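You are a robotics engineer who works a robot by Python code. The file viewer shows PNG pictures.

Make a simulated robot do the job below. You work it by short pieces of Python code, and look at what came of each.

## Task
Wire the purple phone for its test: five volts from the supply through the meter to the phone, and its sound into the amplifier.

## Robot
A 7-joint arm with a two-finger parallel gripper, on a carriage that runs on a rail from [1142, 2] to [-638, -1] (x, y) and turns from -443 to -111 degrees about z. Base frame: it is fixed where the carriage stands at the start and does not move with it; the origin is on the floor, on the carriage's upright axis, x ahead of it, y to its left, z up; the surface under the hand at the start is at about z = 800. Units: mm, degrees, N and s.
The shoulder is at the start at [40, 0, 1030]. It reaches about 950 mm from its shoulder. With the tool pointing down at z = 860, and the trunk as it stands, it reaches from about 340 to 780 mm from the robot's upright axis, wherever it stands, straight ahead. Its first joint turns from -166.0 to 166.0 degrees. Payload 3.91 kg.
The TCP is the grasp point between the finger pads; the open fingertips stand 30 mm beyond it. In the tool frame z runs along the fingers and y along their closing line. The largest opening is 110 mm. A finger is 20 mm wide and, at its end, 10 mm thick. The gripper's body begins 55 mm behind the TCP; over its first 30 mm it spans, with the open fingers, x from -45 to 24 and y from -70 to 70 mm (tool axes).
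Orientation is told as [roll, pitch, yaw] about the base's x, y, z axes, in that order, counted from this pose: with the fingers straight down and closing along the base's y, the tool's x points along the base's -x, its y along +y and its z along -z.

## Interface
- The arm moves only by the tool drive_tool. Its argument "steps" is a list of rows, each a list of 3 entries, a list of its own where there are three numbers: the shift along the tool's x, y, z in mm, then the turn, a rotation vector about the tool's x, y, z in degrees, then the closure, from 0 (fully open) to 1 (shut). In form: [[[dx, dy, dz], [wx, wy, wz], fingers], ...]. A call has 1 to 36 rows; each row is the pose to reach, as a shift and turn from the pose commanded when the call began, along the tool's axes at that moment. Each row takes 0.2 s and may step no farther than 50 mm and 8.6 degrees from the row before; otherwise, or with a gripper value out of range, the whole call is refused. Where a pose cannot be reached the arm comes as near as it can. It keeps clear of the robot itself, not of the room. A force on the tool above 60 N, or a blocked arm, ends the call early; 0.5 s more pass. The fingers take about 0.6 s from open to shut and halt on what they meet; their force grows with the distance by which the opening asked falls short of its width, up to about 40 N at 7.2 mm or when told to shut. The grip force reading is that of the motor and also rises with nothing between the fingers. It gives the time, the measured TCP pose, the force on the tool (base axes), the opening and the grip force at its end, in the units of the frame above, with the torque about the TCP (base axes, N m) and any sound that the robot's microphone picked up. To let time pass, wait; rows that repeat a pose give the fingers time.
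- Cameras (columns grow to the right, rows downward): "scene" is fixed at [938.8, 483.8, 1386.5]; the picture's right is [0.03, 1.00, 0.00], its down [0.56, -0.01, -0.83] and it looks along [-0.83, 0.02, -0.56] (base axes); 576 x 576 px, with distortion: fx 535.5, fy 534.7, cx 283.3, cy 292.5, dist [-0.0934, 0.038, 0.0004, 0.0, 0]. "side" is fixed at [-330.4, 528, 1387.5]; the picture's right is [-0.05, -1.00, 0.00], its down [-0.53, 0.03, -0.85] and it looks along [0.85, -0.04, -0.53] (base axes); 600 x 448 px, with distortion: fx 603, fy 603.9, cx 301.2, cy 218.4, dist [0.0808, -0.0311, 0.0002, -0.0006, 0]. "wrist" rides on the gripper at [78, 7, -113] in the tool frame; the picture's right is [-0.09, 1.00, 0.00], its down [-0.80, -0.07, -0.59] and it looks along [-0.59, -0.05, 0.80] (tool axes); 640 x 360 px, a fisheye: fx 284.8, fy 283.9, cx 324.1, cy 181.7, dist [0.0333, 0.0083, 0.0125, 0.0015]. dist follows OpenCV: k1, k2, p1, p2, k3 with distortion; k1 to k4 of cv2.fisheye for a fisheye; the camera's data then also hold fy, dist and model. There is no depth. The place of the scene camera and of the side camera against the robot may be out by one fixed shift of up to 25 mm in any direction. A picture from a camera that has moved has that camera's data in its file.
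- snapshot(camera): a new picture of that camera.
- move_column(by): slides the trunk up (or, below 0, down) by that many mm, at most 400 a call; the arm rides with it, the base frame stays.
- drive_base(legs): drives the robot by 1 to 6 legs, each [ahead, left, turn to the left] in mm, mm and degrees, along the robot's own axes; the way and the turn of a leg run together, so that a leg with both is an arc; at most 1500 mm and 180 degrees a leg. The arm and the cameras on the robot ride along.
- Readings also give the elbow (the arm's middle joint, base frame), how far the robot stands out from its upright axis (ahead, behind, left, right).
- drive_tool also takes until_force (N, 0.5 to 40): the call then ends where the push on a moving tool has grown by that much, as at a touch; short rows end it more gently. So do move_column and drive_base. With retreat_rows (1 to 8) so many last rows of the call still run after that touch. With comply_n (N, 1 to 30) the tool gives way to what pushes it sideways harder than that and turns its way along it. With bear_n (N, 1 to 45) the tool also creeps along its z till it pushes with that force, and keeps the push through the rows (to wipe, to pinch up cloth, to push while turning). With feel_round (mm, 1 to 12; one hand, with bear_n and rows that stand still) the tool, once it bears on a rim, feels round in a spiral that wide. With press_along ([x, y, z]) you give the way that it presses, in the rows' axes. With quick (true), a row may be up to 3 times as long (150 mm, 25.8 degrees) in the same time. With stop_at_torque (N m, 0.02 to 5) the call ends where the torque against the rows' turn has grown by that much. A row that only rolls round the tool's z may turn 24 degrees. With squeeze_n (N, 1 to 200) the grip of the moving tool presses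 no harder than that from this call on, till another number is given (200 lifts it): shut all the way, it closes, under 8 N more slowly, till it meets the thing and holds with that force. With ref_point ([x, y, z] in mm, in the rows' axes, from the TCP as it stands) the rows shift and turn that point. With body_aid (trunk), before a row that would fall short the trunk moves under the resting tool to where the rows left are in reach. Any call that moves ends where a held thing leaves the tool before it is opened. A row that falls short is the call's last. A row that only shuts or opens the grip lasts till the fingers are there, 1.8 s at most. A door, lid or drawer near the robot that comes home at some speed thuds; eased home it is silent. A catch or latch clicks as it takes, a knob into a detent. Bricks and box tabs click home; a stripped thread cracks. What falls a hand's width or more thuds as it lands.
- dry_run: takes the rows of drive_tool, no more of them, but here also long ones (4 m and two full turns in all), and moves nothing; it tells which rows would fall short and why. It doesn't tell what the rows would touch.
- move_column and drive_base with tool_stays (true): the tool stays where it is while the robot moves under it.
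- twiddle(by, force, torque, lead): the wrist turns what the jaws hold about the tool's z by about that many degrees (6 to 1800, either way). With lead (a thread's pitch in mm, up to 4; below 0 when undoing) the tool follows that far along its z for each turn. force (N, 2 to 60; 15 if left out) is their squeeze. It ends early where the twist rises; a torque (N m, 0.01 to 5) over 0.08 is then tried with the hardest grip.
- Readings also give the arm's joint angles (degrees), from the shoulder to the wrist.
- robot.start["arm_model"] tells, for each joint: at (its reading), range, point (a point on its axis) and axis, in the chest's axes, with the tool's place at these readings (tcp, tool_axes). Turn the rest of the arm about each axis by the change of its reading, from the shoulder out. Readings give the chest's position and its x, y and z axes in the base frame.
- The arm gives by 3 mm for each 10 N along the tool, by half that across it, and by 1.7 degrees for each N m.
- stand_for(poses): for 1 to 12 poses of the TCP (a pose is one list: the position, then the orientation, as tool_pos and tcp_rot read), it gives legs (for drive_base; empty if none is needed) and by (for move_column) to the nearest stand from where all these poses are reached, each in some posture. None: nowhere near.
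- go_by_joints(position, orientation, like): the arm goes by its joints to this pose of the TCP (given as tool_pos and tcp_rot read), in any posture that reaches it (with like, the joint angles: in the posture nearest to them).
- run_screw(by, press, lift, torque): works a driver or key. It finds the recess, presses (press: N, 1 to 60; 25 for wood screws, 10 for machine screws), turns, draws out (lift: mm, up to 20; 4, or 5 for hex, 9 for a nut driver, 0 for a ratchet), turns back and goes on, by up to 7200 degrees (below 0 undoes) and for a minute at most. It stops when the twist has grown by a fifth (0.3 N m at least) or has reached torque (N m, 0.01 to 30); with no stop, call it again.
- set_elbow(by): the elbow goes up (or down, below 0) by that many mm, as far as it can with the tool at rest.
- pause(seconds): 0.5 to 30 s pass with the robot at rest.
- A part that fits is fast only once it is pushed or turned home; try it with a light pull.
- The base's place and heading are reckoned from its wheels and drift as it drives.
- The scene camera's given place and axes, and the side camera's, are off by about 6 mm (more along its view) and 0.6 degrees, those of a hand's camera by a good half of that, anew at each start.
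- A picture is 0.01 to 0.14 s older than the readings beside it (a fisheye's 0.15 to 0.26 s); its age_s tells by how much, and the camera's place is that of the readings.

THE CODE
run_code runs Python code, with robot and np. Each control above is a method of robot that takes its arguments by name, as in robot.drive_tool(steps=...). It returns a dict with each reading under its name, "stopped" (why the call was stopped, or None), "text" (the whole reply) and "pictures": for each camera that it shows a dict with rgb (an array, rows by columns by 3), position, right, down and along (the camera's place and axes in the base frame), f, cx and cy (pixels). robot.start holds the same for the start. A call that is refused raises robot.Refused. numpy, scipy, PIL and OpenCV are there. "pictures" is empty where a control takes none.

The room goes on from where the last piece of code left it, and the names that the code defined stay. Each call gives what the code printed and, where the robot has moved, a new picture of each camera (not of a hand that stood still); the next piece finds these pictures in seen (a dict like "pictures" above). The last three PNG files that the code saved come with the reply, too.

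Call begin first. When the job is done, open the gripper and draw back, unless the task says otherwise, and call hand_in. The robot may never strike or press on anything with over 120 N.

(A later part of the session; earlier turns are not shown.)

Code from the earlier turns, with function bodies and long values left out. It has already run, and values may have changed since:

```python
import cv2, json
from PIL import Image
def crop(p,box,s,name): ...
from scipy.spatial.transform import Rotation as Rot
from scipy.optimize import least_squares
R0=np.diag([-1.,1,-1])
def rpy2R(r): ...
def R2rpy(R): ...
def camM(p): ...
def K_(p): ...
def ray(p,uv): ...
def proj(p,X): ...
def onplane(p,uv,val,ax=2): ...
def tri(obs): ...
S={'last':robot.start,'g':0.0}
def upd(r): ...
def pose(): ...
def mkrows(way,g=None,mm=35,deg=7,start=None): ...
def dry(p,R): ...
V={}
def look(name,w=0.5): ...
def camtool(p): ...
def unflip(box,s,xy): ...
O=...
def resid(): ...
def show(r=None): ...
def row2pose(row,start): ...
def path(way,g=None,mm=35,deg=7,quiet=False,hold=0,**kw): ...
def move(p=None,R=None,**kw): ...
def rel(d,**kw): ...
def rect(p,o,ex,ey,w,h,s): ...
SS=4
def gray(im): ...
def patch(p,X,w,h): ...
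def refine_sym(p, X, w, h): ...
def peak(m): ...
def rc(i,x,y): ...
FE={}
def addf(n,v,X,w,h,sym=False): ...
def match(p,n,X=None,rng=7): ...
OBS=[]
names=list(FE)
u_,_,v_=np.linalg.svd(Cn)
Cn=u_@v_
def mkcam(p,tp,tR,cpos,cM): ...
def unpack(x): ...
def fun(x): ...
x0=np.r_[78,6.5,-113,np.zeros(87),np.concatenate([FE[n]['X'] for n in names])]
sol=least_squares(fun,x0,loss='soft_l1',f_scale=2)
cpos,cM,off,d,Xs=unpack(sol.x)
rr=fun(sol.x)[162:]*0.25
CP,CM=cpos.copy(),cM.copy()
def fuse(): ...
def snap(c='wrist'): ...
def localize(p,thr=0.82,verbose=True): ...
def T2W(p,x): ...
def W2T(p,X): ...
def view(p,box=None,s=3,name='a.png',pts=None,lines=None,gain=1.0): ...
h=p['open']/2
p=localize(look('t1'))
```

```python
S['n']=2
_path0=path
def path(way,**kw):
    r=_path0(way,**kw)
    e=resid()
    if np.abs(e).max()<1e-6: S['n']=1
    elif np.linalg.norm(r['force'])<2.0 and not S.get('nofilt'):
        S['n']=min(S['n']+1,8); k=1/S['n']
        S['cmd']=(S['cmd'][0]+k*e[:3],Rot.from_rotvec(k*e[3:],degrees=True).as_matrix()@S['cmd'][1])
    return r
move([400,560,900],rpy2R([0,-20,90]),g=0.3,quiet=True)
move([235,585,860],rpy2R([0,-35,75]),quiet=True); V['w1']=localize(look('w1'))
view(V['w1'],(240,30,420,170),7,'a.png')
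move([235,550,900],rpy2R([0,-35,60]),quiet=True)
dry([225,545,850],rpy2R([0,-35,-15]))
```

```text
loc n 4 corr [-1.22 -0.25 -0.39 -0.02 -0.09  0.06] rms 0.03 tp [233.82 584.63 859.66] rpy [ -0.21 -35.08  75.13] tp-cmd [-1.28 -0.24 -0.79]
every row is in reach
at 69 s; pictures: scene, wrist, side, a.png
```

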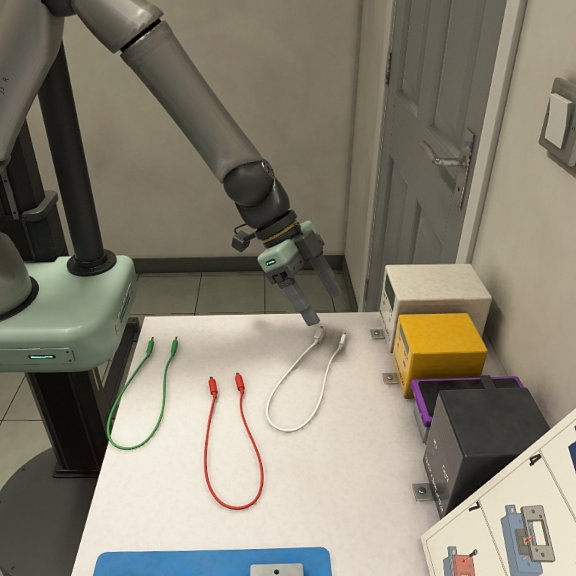

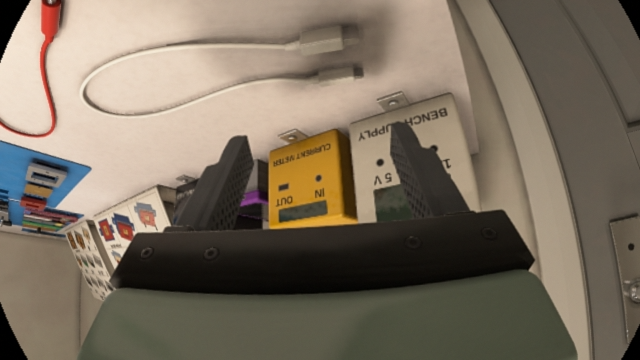

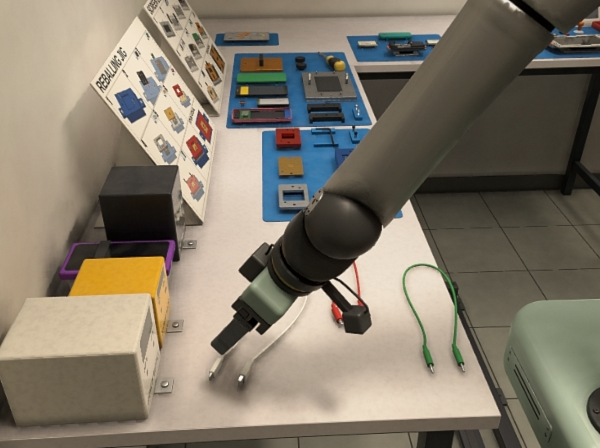

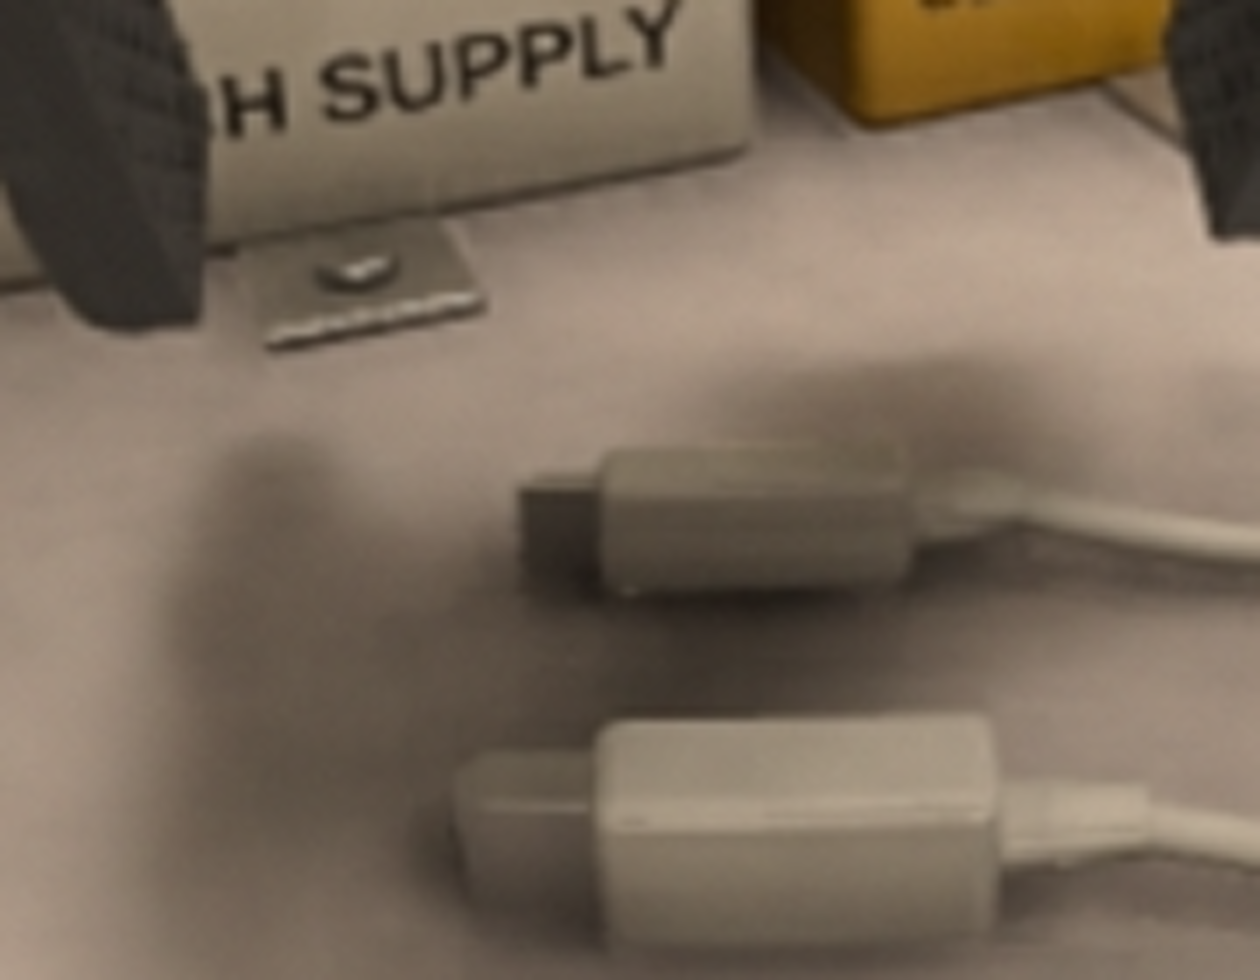

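```python
V['w2']=seen['wrist']
move([225,545,900],rpy2R([0,-35,-15]),quiet=True)
move([245,545,845],rpy2R([0,-40,-15]),quiet=True); V['w3']=look('w3'); show()
view(V['w3'],(240,40,420,170),7,'a.png',gain=1.3)
view(V['v4'],(270,130,310,160),24,'b.png',gain=2)
```

```text
t 73.9 pos [244.4, 545.1, 845.3] rot [0.2, -40.1, -15.2] F [-0.3, 0.2, 1.3] M [0.01, 0.04, -0.04] open 77.5 ff 0.1 stop None res [-0.54  0.09  0.29  0.1  -0.12 -0.06]
   > mean force: [-0.14, -0.3, -0.09]
at 74 s; pictures: scene, wrist, side, a.png, b.png
```

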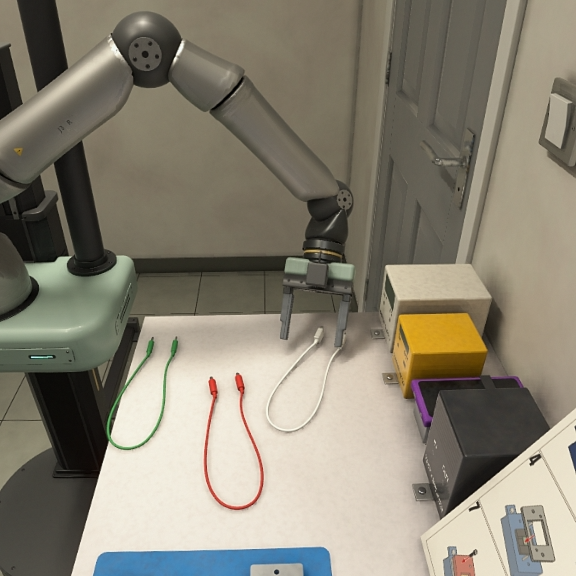

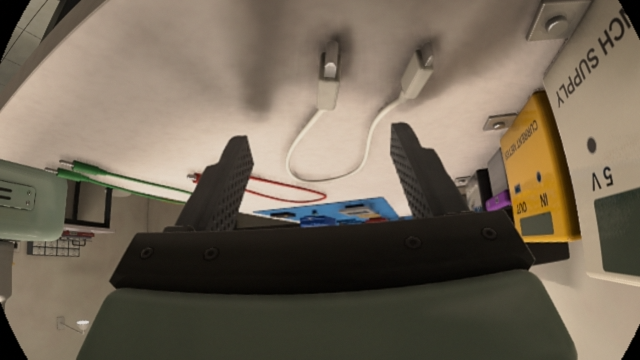

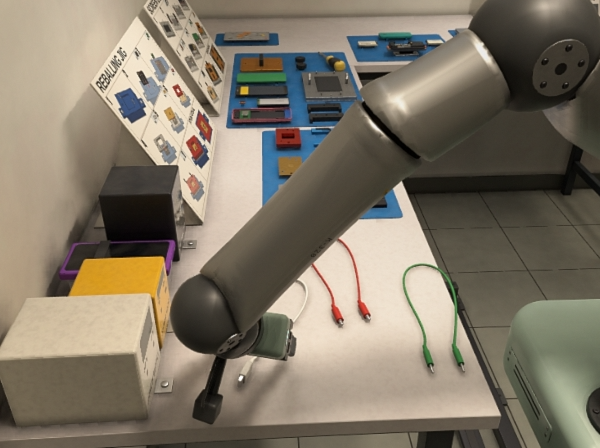

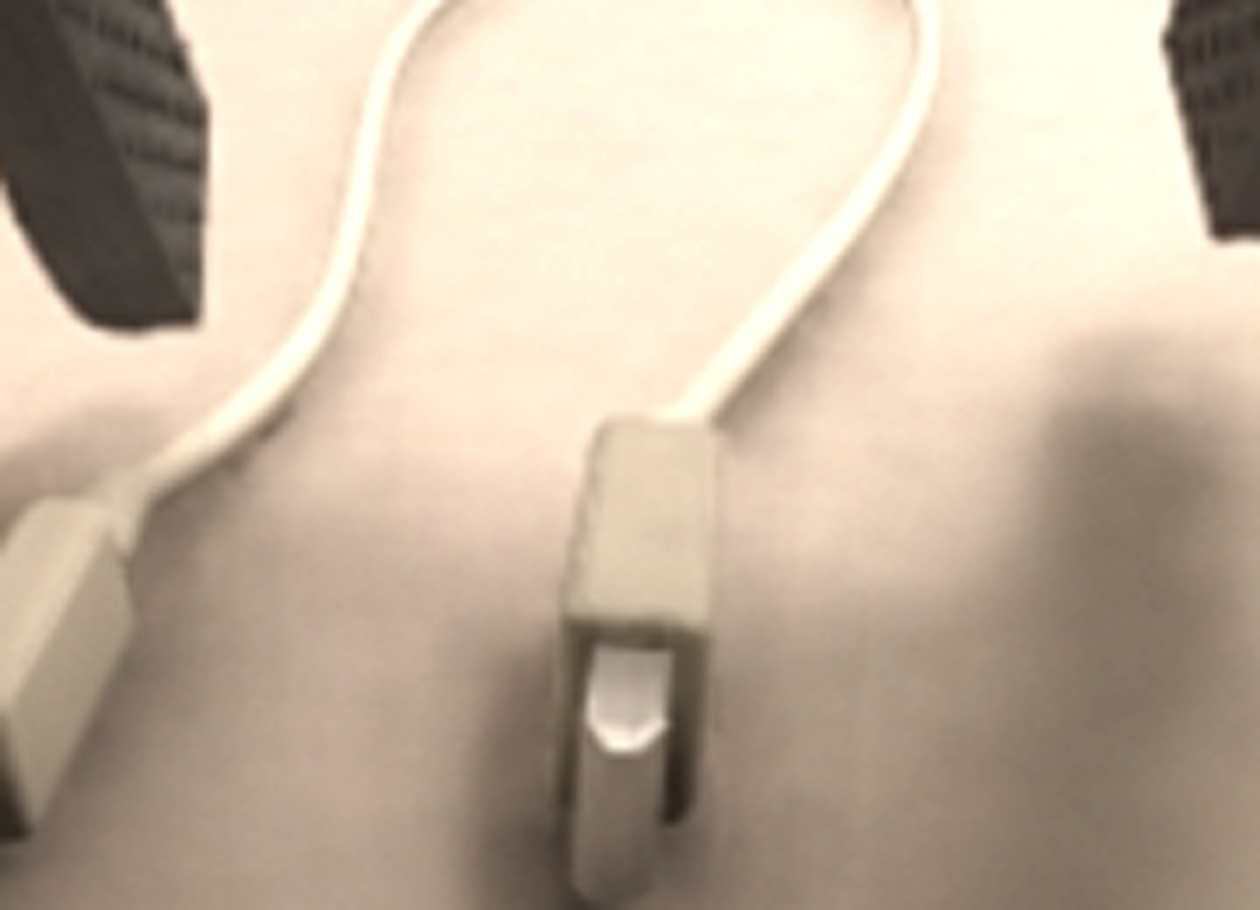

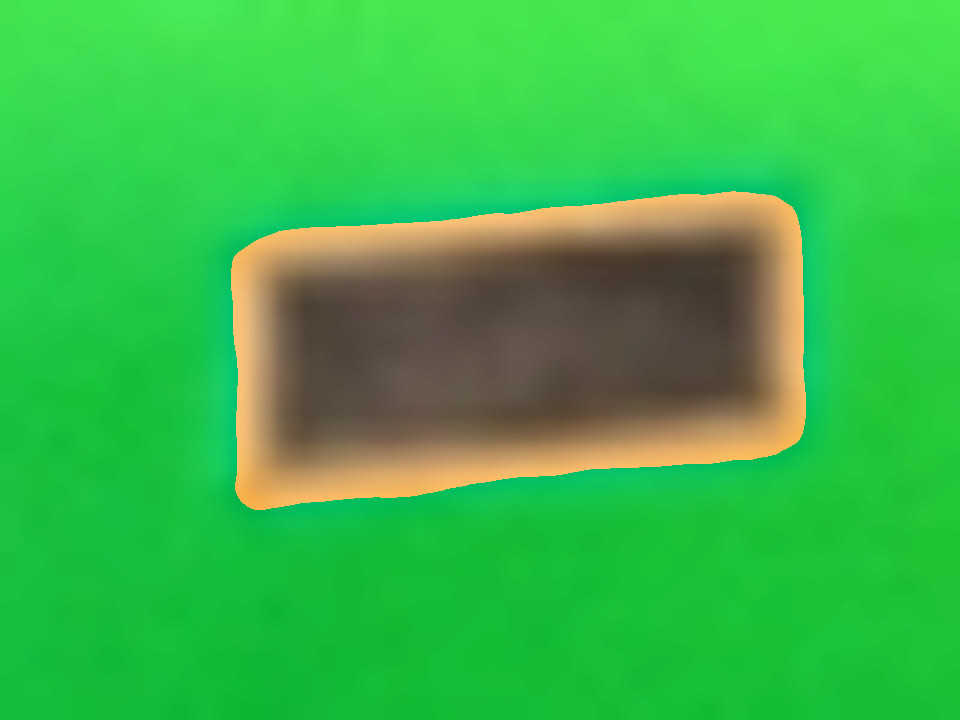

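```python
move([235,530,920],rpy2R([0,-30,-10]),quiet=True)
move([280,520,920],rpy2R([0,-15,90]),quiet=True)
bw1=(240,30,420,170); bw3=(240,40,420,170)
def U(v,box,s,xy): return (V[v],unflip(box,s,xy))
for n,a,b in [('A top front -y',(598,818),(712,625)),('A top front +y',(600,720),(563,620)),('A top rear -y',(998,803),(724,425)),('A top rear +y',(990,712),(598,420)),('A bot front -y',(603,950),(695,820)),('A tip top',(456,787),(625,750)),('C top rear -y',(915,485),(112,505)),('C bot rear -y',(912,575),(135,620)),('C top front -y',(600,500),(0,712)),('C bot front -y',(606,598),(28,835))]:
    print(n,*tri([U('w1',bw1,7,a),U('w3',bw3,7,b)]))
print(onplane(V['w1'],unflip(bw1,7,(520,492)),810))
```

```text
A top front -y [214.82 557.   814.  ] [0.11 0.12]
A top front +y [217.47 564.95 814.89] [0.19 0.22]
A top rear -y [237.83 548.06 814.07] [0.74 0.69]
A top rear +y [241.18 555.83 814.49] [0.4  0.39]
A bot front -y [214.75 558.73 800.11] [0.3  0.34]
A tip top [207.41 564.59 812.5 ] [0.06 0.08]
C top rear -y [251.31 589.02 809.24] [0.02 0.02]
C bot rear -y [251.09 589.08 799.8 ] [0.29 0.34]
C top front -y [227.21 597.54 809.28] [0.21 0.29]
C bot front -y [227.17 597.62 799.49] [0.81 1.12]
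[221.13 599.93 810.  ]
at 78 s; pictures: scene, wrist, side
```

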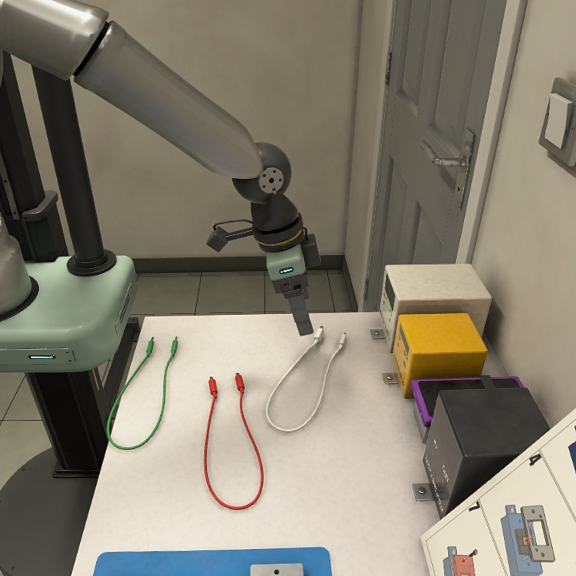

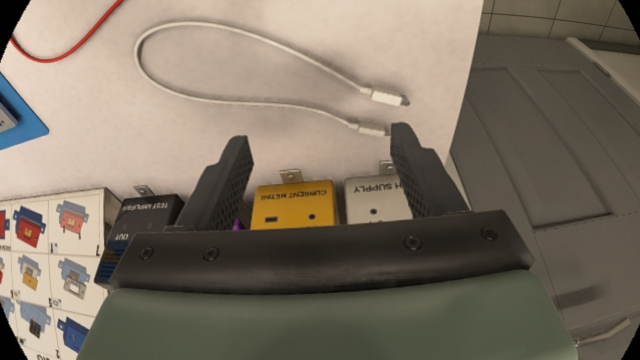

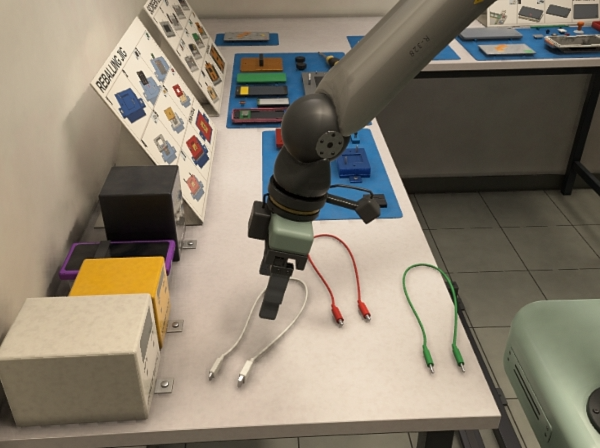

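```python
def RR(yaw,tilt=15,roll=0): return Rot.from_euler('ZXY',[yaw,roll,-tilt],degrees=True).as_matrix()@R0
def gof(w): return float(np.clip(1-w/110,0,1))
def boxpts(x,y,z,n=4): return np.array([[a,b,c] for a in np.linspace(*x,n) for b in np.linspace(*y,n) for c in np.linspace(*z,n)])
def gpts(w):
    h=w/2
    f=np.r_[boxpts((-10,10),(h,h+7),(28,30),2),boxpts((-10,10),(h,h+10),(12,27),2),boxpts((-10,10),(h,h+17),(-55,12),4)]
    f=np.r_[f,f*[1,-1,1]]
    b=np.r_[boxpts((-45,24),(-66,66),(-85,-55),6),boxpts((-35,35),(-62,62),(-135,-85),5),boxpts((-75,-35),(-25,25),(-150,-90)),boxpts((57,105),(-15,30),(-135,-88)),boxpts((-45,45),(-45,45),(-250,-135))]
    return f,b
BOX={'sup':([163,670,800],[272,830,912]),'met':([282,670,800],[374,800,894]),'ph':([390,670,800],[470,830,857]),'amp':([486,670,800],[582,800,926]),'poster':([610,640,800],[900,850,1100])}
def clear(p,R,w):
    f,b=gpts(w); out={}
    for nm,q in(('f',f),('b',b)):
        X=np.array(p)+q@R.T; out[nm+'_table']=round(X[:,2].min()-800,1)
        ds={k:np.linalg.norm(np.maximum(0,np.maximum(np.array(lo)-X,X-np.array(hi))),axis=1).min() for k,(lo,hi) in BOX.items()}
        k=min(ds,key=ds.get); out[nm+'_'+k]=round(ds[k],1)
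    return {k:float(v) for k,v in out.items()}
def grasp_pose(c,R,w,gap=1.5,xg=0):
    # slide along tool z until the lowest finger corner is gap above the table
    f,_=gpts(w); p=np.array(c,float)-R@np.array([xg,0,0.]); low=(p+f@R.T)[:,2].min()
    zg=(800+gap-low)/(-R[2,2]); return p-R[:,2]*zg,zg
def view(p,box=None,s=3,name='a.png',pts=None,lines=None,gain=1.0):
    im=p['rgb']
    if box is None: box=(0,0,im.shape[1],im.shape[0])
    x0,y0,x1,y1=box
    c=cv2.resize(np.ascontiguousarray(im[y0:y1,x0:x1]),None,fx=s,fy=s,interpolation=cv2.INTER_CUBIC)
    c=np.ascontiguousarray(np.clip(c[::-1,::-1]*float(gain),0,255).astype(np.uint8))
    f=lambda uv:(int(round((x1-0.5-uv[0])*s)),int(round((y1-0.5-uv[1])*s)))
    for X in (pts if pts is not None else []): cv2.drawMarker(c,f(proj(p,X)),(0,255,255),cv2.MARKER_CROSS,9,1)
    for A,B in (lines or []): cv2.line(c,f(proj(p,A)),f(proj(p,B)),(0,120,255),1,cv2.LINE_AA)
    if name: Image.fromarray(c).save(name)
    return c
PL={'A':dict(L=25.5,W=15,T=8.5,l=9.5,w=12,t=4.5),'C':dict(L=25.5,W=11,T=6.5,l=6.5,w=8.3,t=2.5)}
def PR(yaw,pitch=0,roll=0): return Rot.from_euler('ZYX',[yaw,-pitch,roll],degrees=True).as_matrix()
def wire(kind,c,Rp):
    m=PL[kind]; L=[]
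    for (x0,x1,W,T) in((-m['L']/2,m['L']/2,m['W'],m['T']),(m['L']/2,m['L']/2+m['l'],m['w'],m['t'])):
        if m.get('round'):
            ring=[(W/2*np.cos(a),W/2*np.sin(a)) for a in np.linspace(0,2*np.pi,17)]; n=4
        else: ring=[(W/2,T/2),(-W/2,T/2),(-W/2,-T/2),(W/2,-T/2),(W/2,T/2)]; n=1
        for i in range(len(ring)-1):
            for x in(x0,x1): L.append(([x,*ring[i]],[x,*ring[i+1]]))
            if i%n==0: L.append(([x0,*ring[i]],[x1,*ring[i]]))
    return [(np.array(c)+Rp@np.array(a),np.array(c)+Rp@np.array(b)) for a,b in L]
cC=np.array([240.3,596.3,805.5]); R=RR(160.6,12,-7)
pg,zg=grasp_pose(cC,R,18); print(pg,zg,clear(pg,R,18))
move([280,540,920],R,g=gof(18),quiet=True)
move(pg+[0,0,25],R,quiet=True); p=look('h'); show()
view(p,(260,60,400,170),8,'a.png',lines=wire('C',cC,PR(160.6,0,90))+wire('A',[227.8,556.5,807.5],PR(158.9,0,90)))
```

```text
[245.   590.85 834.64] 30.013935096071823 {'f_table': 1.5, 'f_sup': 49.6, 'b_table': 75.0, 'b_sup': 13.8}
t 80.2 pos [280.7, 529.3, 920.9] rot [-4.2, -14.6, 126.1] F [0.4, 0.3, -0.1] M [-0.04, -0.01, 0.01] open 18.1 ff 0.0 stop None res [0. 0. 0. 0. 0. 0.]
   > out of reach, approached as far as the arm can: row 6 (row 6: joint 7 at its end (1 is at the shoulder); short by 1.0 mm and 3.0 degrees)
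t 80.9 pos [279.3, 532.2, 918.7] rot [-4.1, -14.6, 126.1] F [0.2, 0.0, 0.0] M [-0.03, 0.03, 0.0] open 18.1 ff 0.0 stop None res [0. 0. 0. 0. 0. 0.]
   > out of reach, approached as far as the arm can: row 1 (row 1: joint 7 at its end (1 is at the shoulder); short by 15.0 mm and 6.0 degrees)
t 81.4 pos [279.2, 531.9, 918.8] rot [-4.1, -14.6, 126.1] F [0.3, -0.3, -0.4] M [0.04, 0.0, 0.0] open 18.1 ff 0.1 stop None res [-0.1 -0.3  0.1  0.   0.   0. ]
   > mean force: [-0.03, -0.12, 0.01]
at 81 s; pictures: scene, wrist, side, a.png
```

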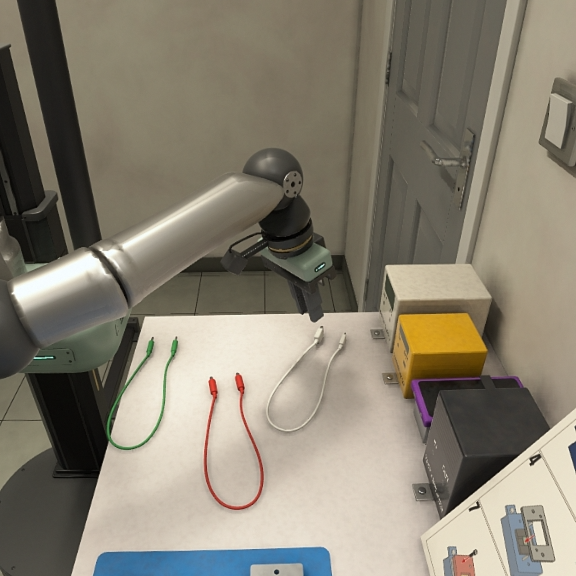

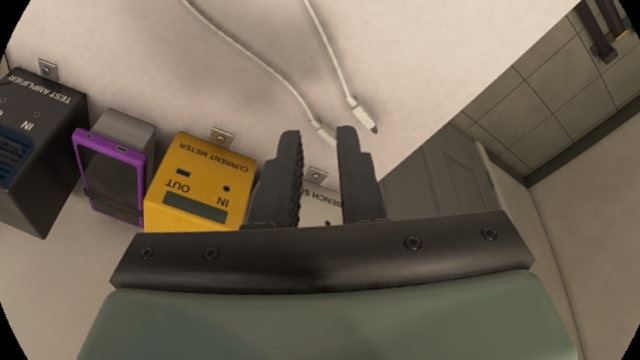

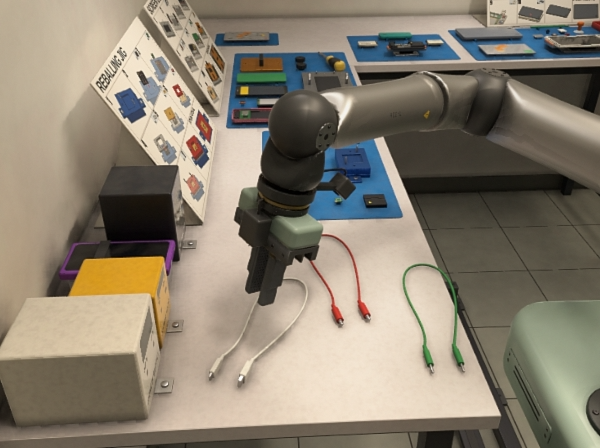

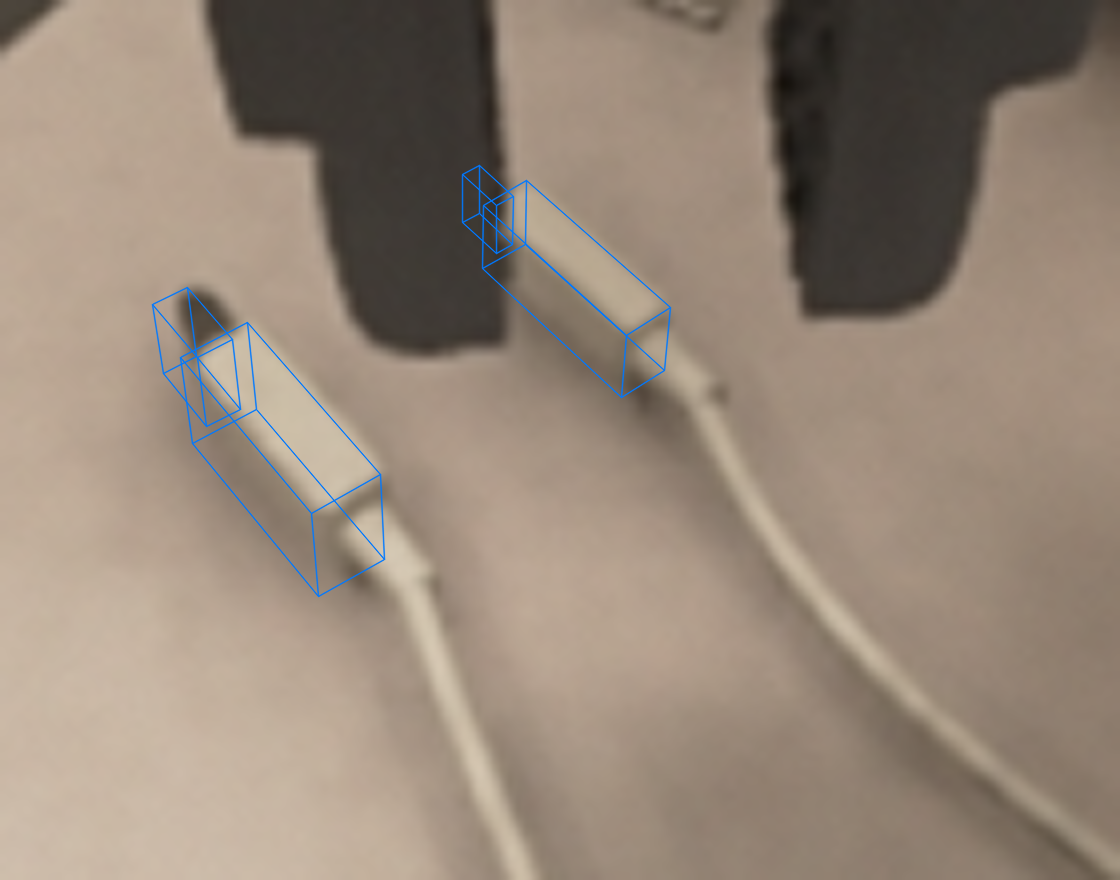

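```python
print(S['last']['joint angles'],S['last']['elbow'])
r=upd(robot.set_elbow(by=300)); print(r['text'])
```

```text
[-25.7, 87.3, 100.8, 107.0, 89.9, -85.7, -172.4] [515.0, 200.6, 1053.5]
t: 82.3
tool_pos: [279.9, 530.6, 918.2]
tcp_rot: [-4.1, -14.6, 126.1]
force: [0.2, -0.1, 0.3]
moment: [0.03, -0.02, -0.01]
opening: 18.1
finger_force: 0.1
joint angles: [-25.1, 84.0, 98.3, 107.0, 92.4, -82.3, -172.5]
elbow: [511.0, 194.5, 1075.9]
out of reach, approached as far as the arm can: row 1
trunk travel left (down, up): [-475.0, 115.0]
robot x, y, heading: [146.6, 3.1, 0.1]
stands out: [1204.0, 996.0, 568.0, 209.0]
chest position: [149.0, -0.3, 1028.5]
chest axes: [[1.0, 0.0, 0.0], [0.0, 1.0, 0.0], [0.0, 0.0, 1.0]]
at 82 s; pictures: scene, wrist, side
```

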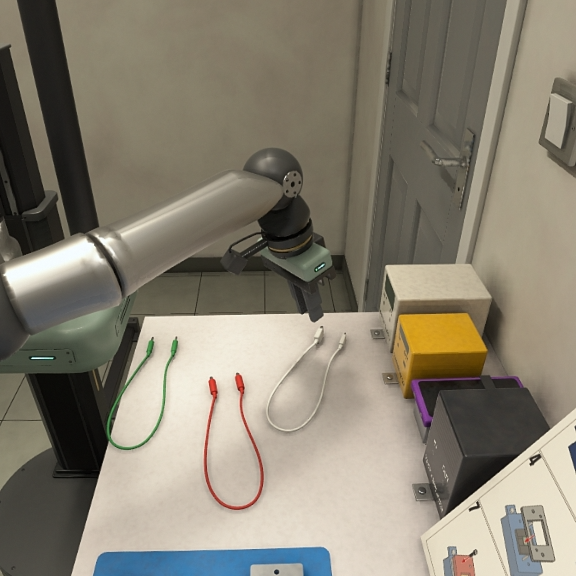

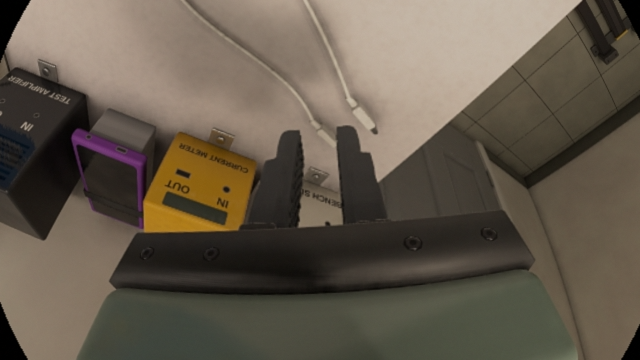

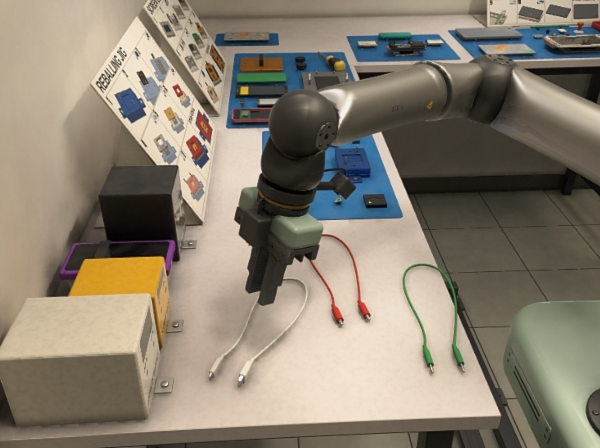

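```python
S['cmd']=pose()
move([330,470,1080],RR(100,10),quiet=True); print(S['last']['joint angles'])
r=upd(robot.go_by_joints(position=[330,470,1070],orientation=[0,-10,110],like=[-55,15,12,105,0,50,-40])); print(r['text'])
S['cmd']=(np.array([330.,470,1070]),rpy2R([0,-10,110])); S['n']=3; show()
```

```text
[-17.5, 70.2, 111.6, 102.3, 110.1, -96.5, -154.0]
t: 88.6
tool_pos: [330.6, 469.5, 1070.5]
tcp_rot: [-0.1, -10.2, 110.0]
force: [-0.2, -1.0, 0.2]
moment: [0.01, 0.01, -0.02]
opening: 18.1
finger_force: 0.1
joint angles: [-55.6, 13.2, 17.6, 102.7, 2.6, 56.5, -38.8]
elbow: [249.8, 107.6, 1389.5]
trunk travel left (down, up): [-475.0, 115.0]
robot x, y, heading: [146.6, 3.1, 0.1]
stands out: [1204.0, 996.0, 507.0, 209.0]
chest position: [148.7, -0.9, 1029.4]
chest axes: [[1.0, 0.0, 0.0001], [0.0, 1.0, 0.0], [-0.0001, 0.0, 1.0]]
t 88.6 pos [330.6, 469.5, 1070.5] rot [-0.1, -10.2, 110.0] F [-0.2, -1.0, 0.2] M [0.01, 0.01, -0.02] open 18.1 ff 0.1 stop None res [ 0.6  -0.5   0.5   0.22 -0.02 -0.02]
at 89 s; pictures: scene, wrist, side
```

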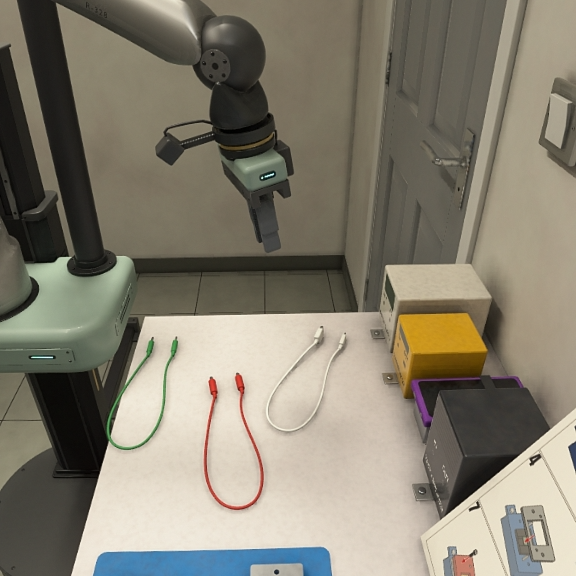

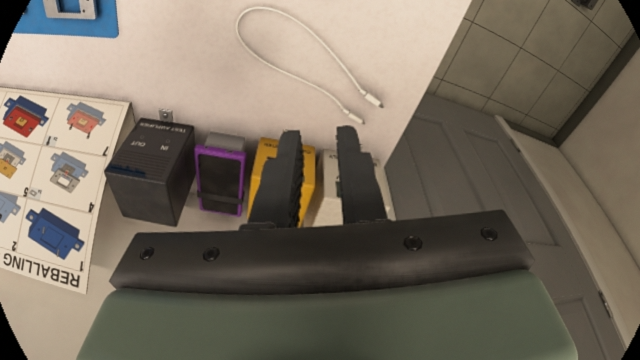

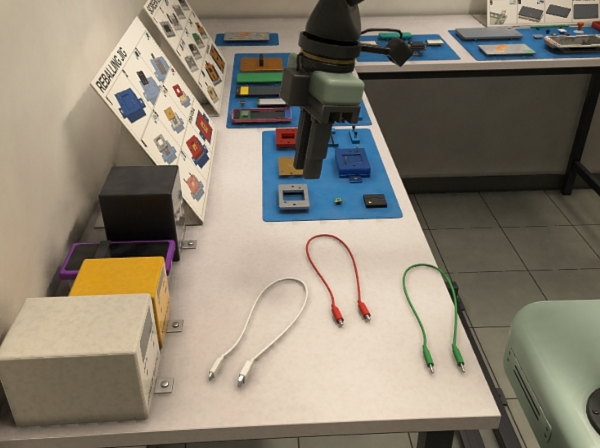

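```python
_path1=path
def path(way,**kw):
    r=_path1(way,**kw)
    if 'out of reach' in r['text'] or (r['stopped'] and 'until_force' not in kw and 'bear_n' not in kw): raise RuntimeError('move ended early')
    j=r['joint angles']
    if j[5]<15 or abs(j[6])>155 or r['elbow'][2]<1120: print('posture!',j,r['elbow'])
    return r
r=upd(robot.move_column(by=-110)); S['cmd']=(S['cmd'][0]+[0,0,-110],S['cmd'][1]); S['n']=1; show()
move([280,540,920],R,quiet=True)
move(pg+[0,0,25],R,quiet=True); p=look('h'); show(); print(S['last']['joint angles'])
view(p,(260,60,400,170),8,'a.png',lines=wire('C',cC,PR(160.6,0,90))+wire('A',[227.8,556.5,807.5],PR(158.9,0,90)))
```

```text
t 90.5 pos [330.1, 469.6, 960.9] rot [-0.1, -10.2, 109.9] F [0.4, -0.5, -0.1] M [-0.01, -0.02, 0.01] open 18.1 ff 0.1 stop None res [ 0.1  -0.4   0.9   0.22 -0.02 -0.12]
t 94.0 pos [244.3, 591.0, 858.5] rot [-7.3, -12.1, 162.3] F [-0.2, 0.1, 0.4] M [-0.01, -0.04, 0.01] open 18.1 ff 0.1 stop None res [-0.53  0.13 -0.76  0.13  0.09  0.12]
   > mean force: [0.24, -0.59, 0.12]
[-62.4, 35.1, 26.6, 89.9, -6.3, 48.4, -74.3]
at 94 s; pictures: scene, wrist, side, a.png
```

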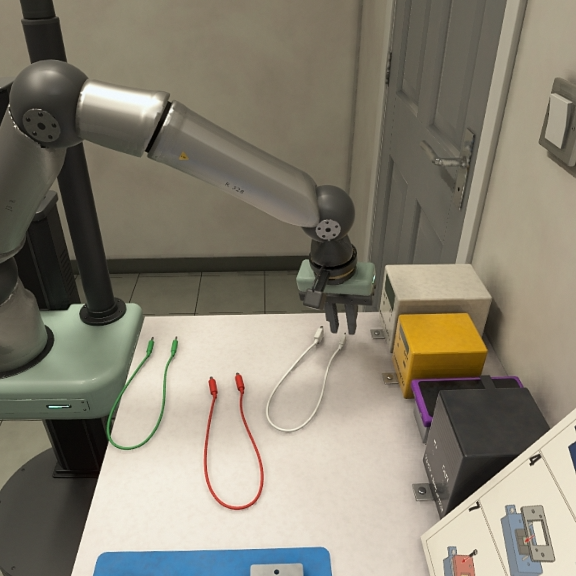

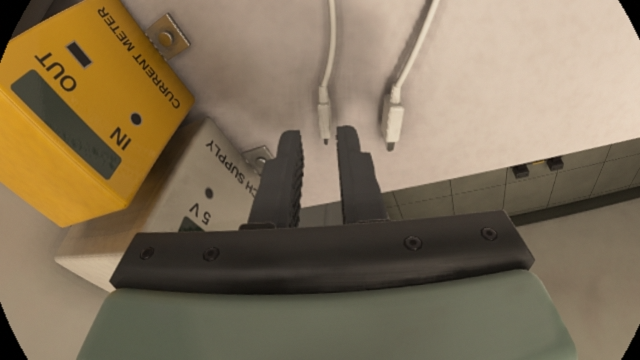

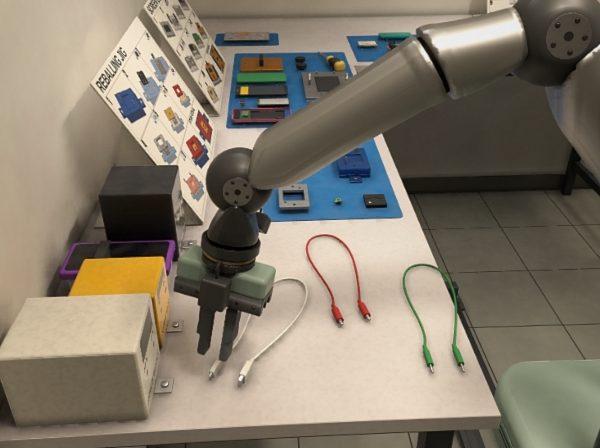

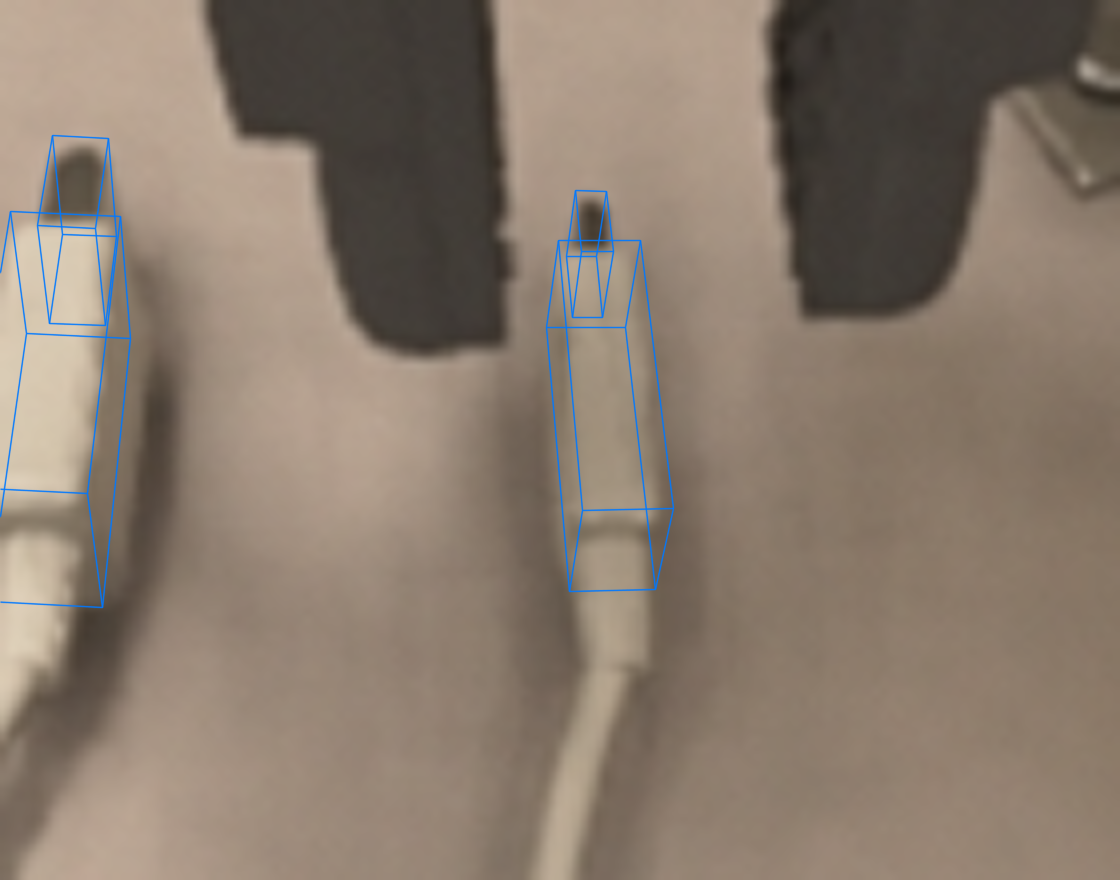

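```python
def grip(w,hold=2,**kw):
    return path([S['cmd']],g=gof(w),hold=hold,**kw)
R=RR(160.6,0,-9)
tipc=np.array([240.6,596.0,807.0])
pg=tipc-R[:,2]*30; print(pg,clear(pg,R,18))
move(pg+[0,0,15],R,quiet=True)
move(pg,R,mm=5,quiet=True); p=look('h')
view(p,(260,60,400,170),8,'a.png',lines=wire('C',cC,PR(160.6,0,90)))
grip(0,squeeze_n=20); p=look('h2')
view(p,(260,60,400,170),8,'b.png')
```

```text
[239.04 591.57 836.63] {'f_table': 4.5, 'f_sup': 49.1, 'b_table': 80.6, 'b_sup': 10.1}
t 97.9 pos [238.8, 591.7, 837.4] rot [-9.0, -0.1, 160.7] F [0.2, -0.1, 1.2] M [0.01, -0.07, -0.01] open 5.9 ff 21.8 stop None res [-0.27  0.06  0.8   0.    0.13  0.18]
   > mean force: [-0.29, -0.23, 0.49]
at 98 s; pictures: scene, wrist, side, a.png, b.png
```

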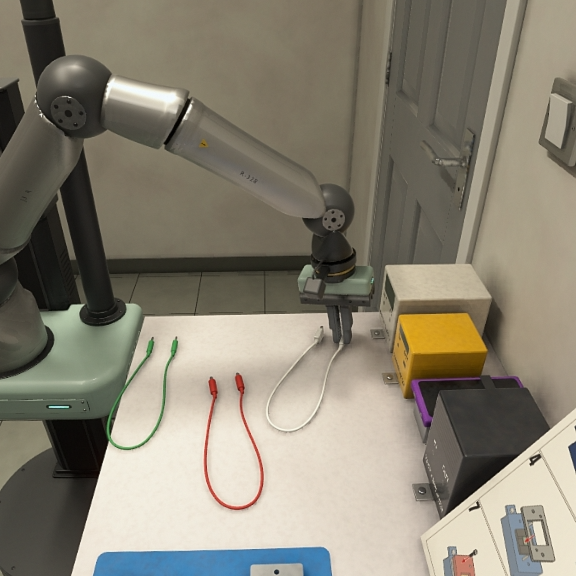

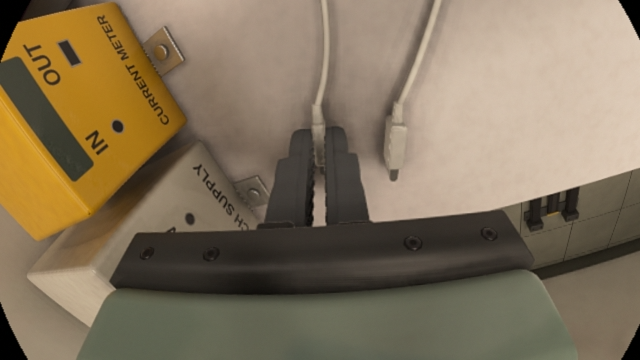

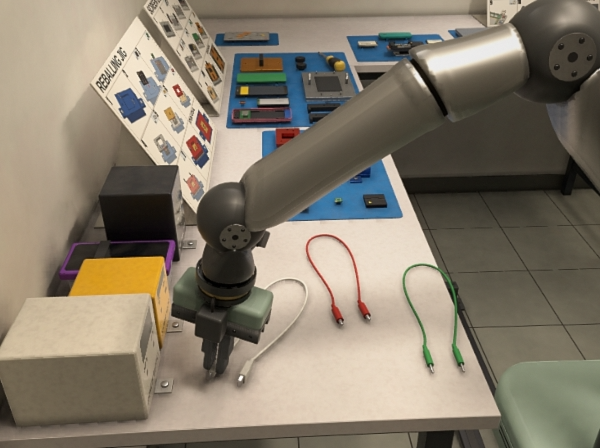

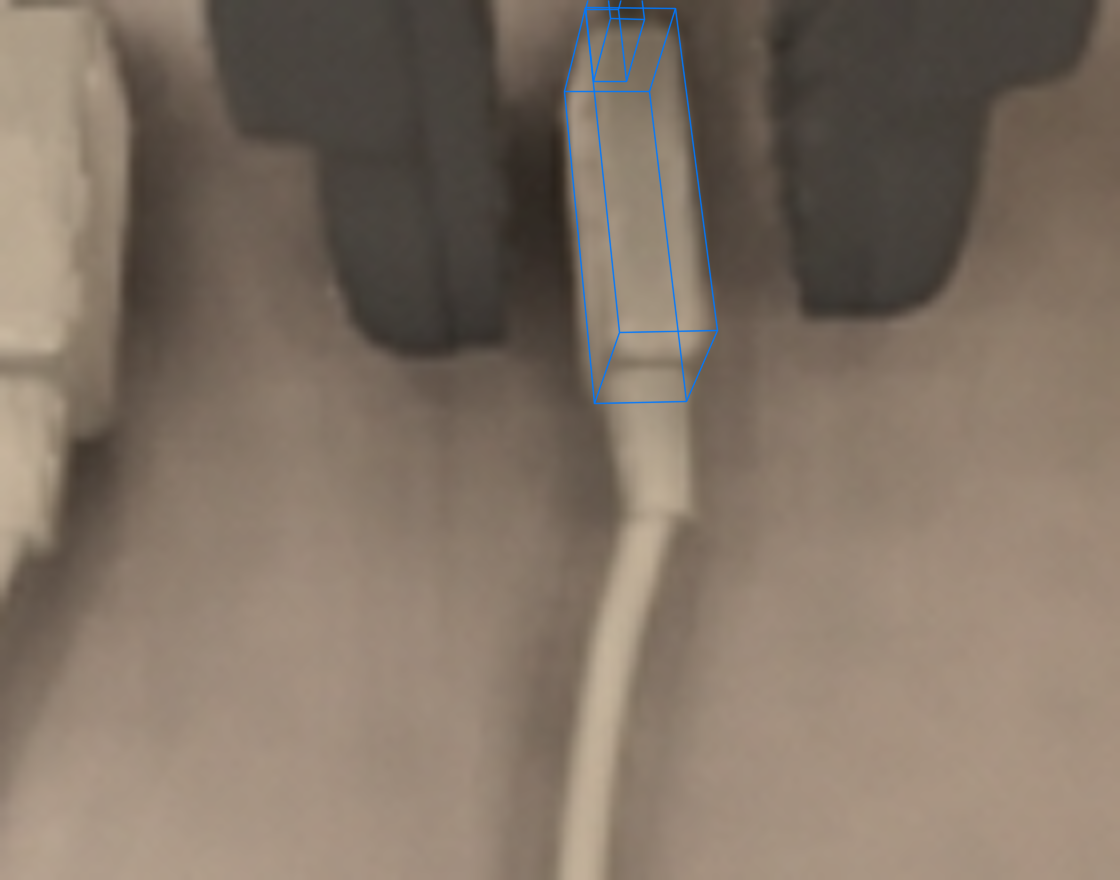

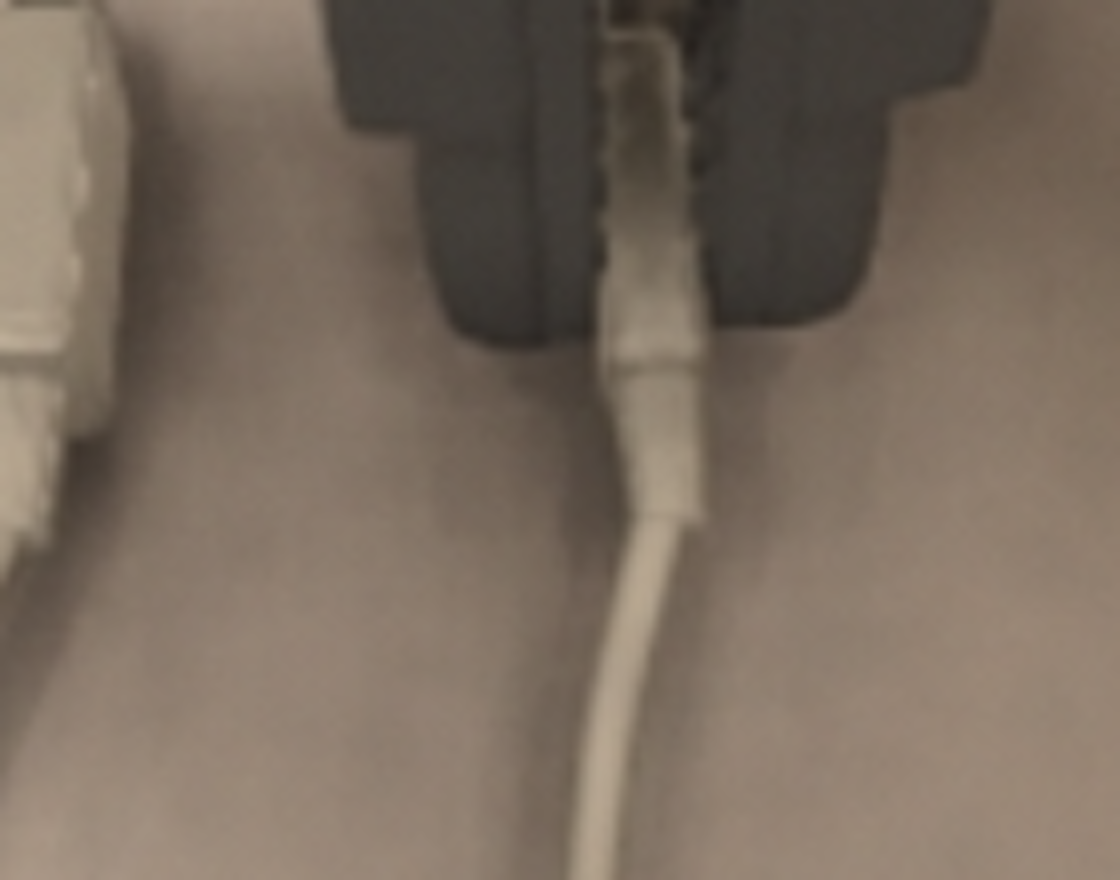

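```python
def mvpt(X,R=None,pt=(0,0,30),n=None,mm=12,deg=5,**kw):
    # move the tool point pt on a straight line to X while turning to R
    p0,Ra=S['cmd']; R=Ra if R is None else R; pt=np.array(pt,float); X0=p0+Ra@pt; X=np.array(X,float)
    rv=Rot.from_matrix(Ra.T@R).as_rotvec()
    n=n or int(max(1,np.ceil(np.linalg.norm(X-X0)/mm),np.ceil(np.degrees(np.linalg.norm(rv))/deg)))
    way=[]
    for i in range(1,n+1):
        Ri=Ra@Rot.from_rotvec(rv*i/n).as_matrix(); way.append((X0+(X-X0)*i/n-Ri@pt,Ri))
    return path(way,mm=49,deg=8.5,**kw)
mvpt([250,588,830],quiet=True,mm=8)
Rr=RR(125,0,-42)
print(clear(np.array([340,585,812])-Rr[:,2]*30,Rr,6))
mvpt([340,585,830],RR(125,0,-9),quiet=True)
mvpt([340,585,825],Rr); print(S['last']['joint angles'])
p=look('h2');view(p,(260,60,400,200),7,'b.png')
```

```text
{'f_table': 5.3, 'f_met': 72.4, 'b_table': 31.0, 'b_met': 58.4}
t 103.9 pos [323.4, 573.4, 846.6] rot [-42.1, -0.2, 125.2] F [0.9, 0.2, -0.7] M [0.02, -0.02, 0.0] open 5.9 ff 21.8 stop None res [-0.16 -0.09 -0.69  0.22  0.03  0.2 ]
[-100.1, 30.1, -16.1, 107.1, -58.5, 28.8, 11.8]
at 104 s; pictures: scene, wrist, side, b.png
```

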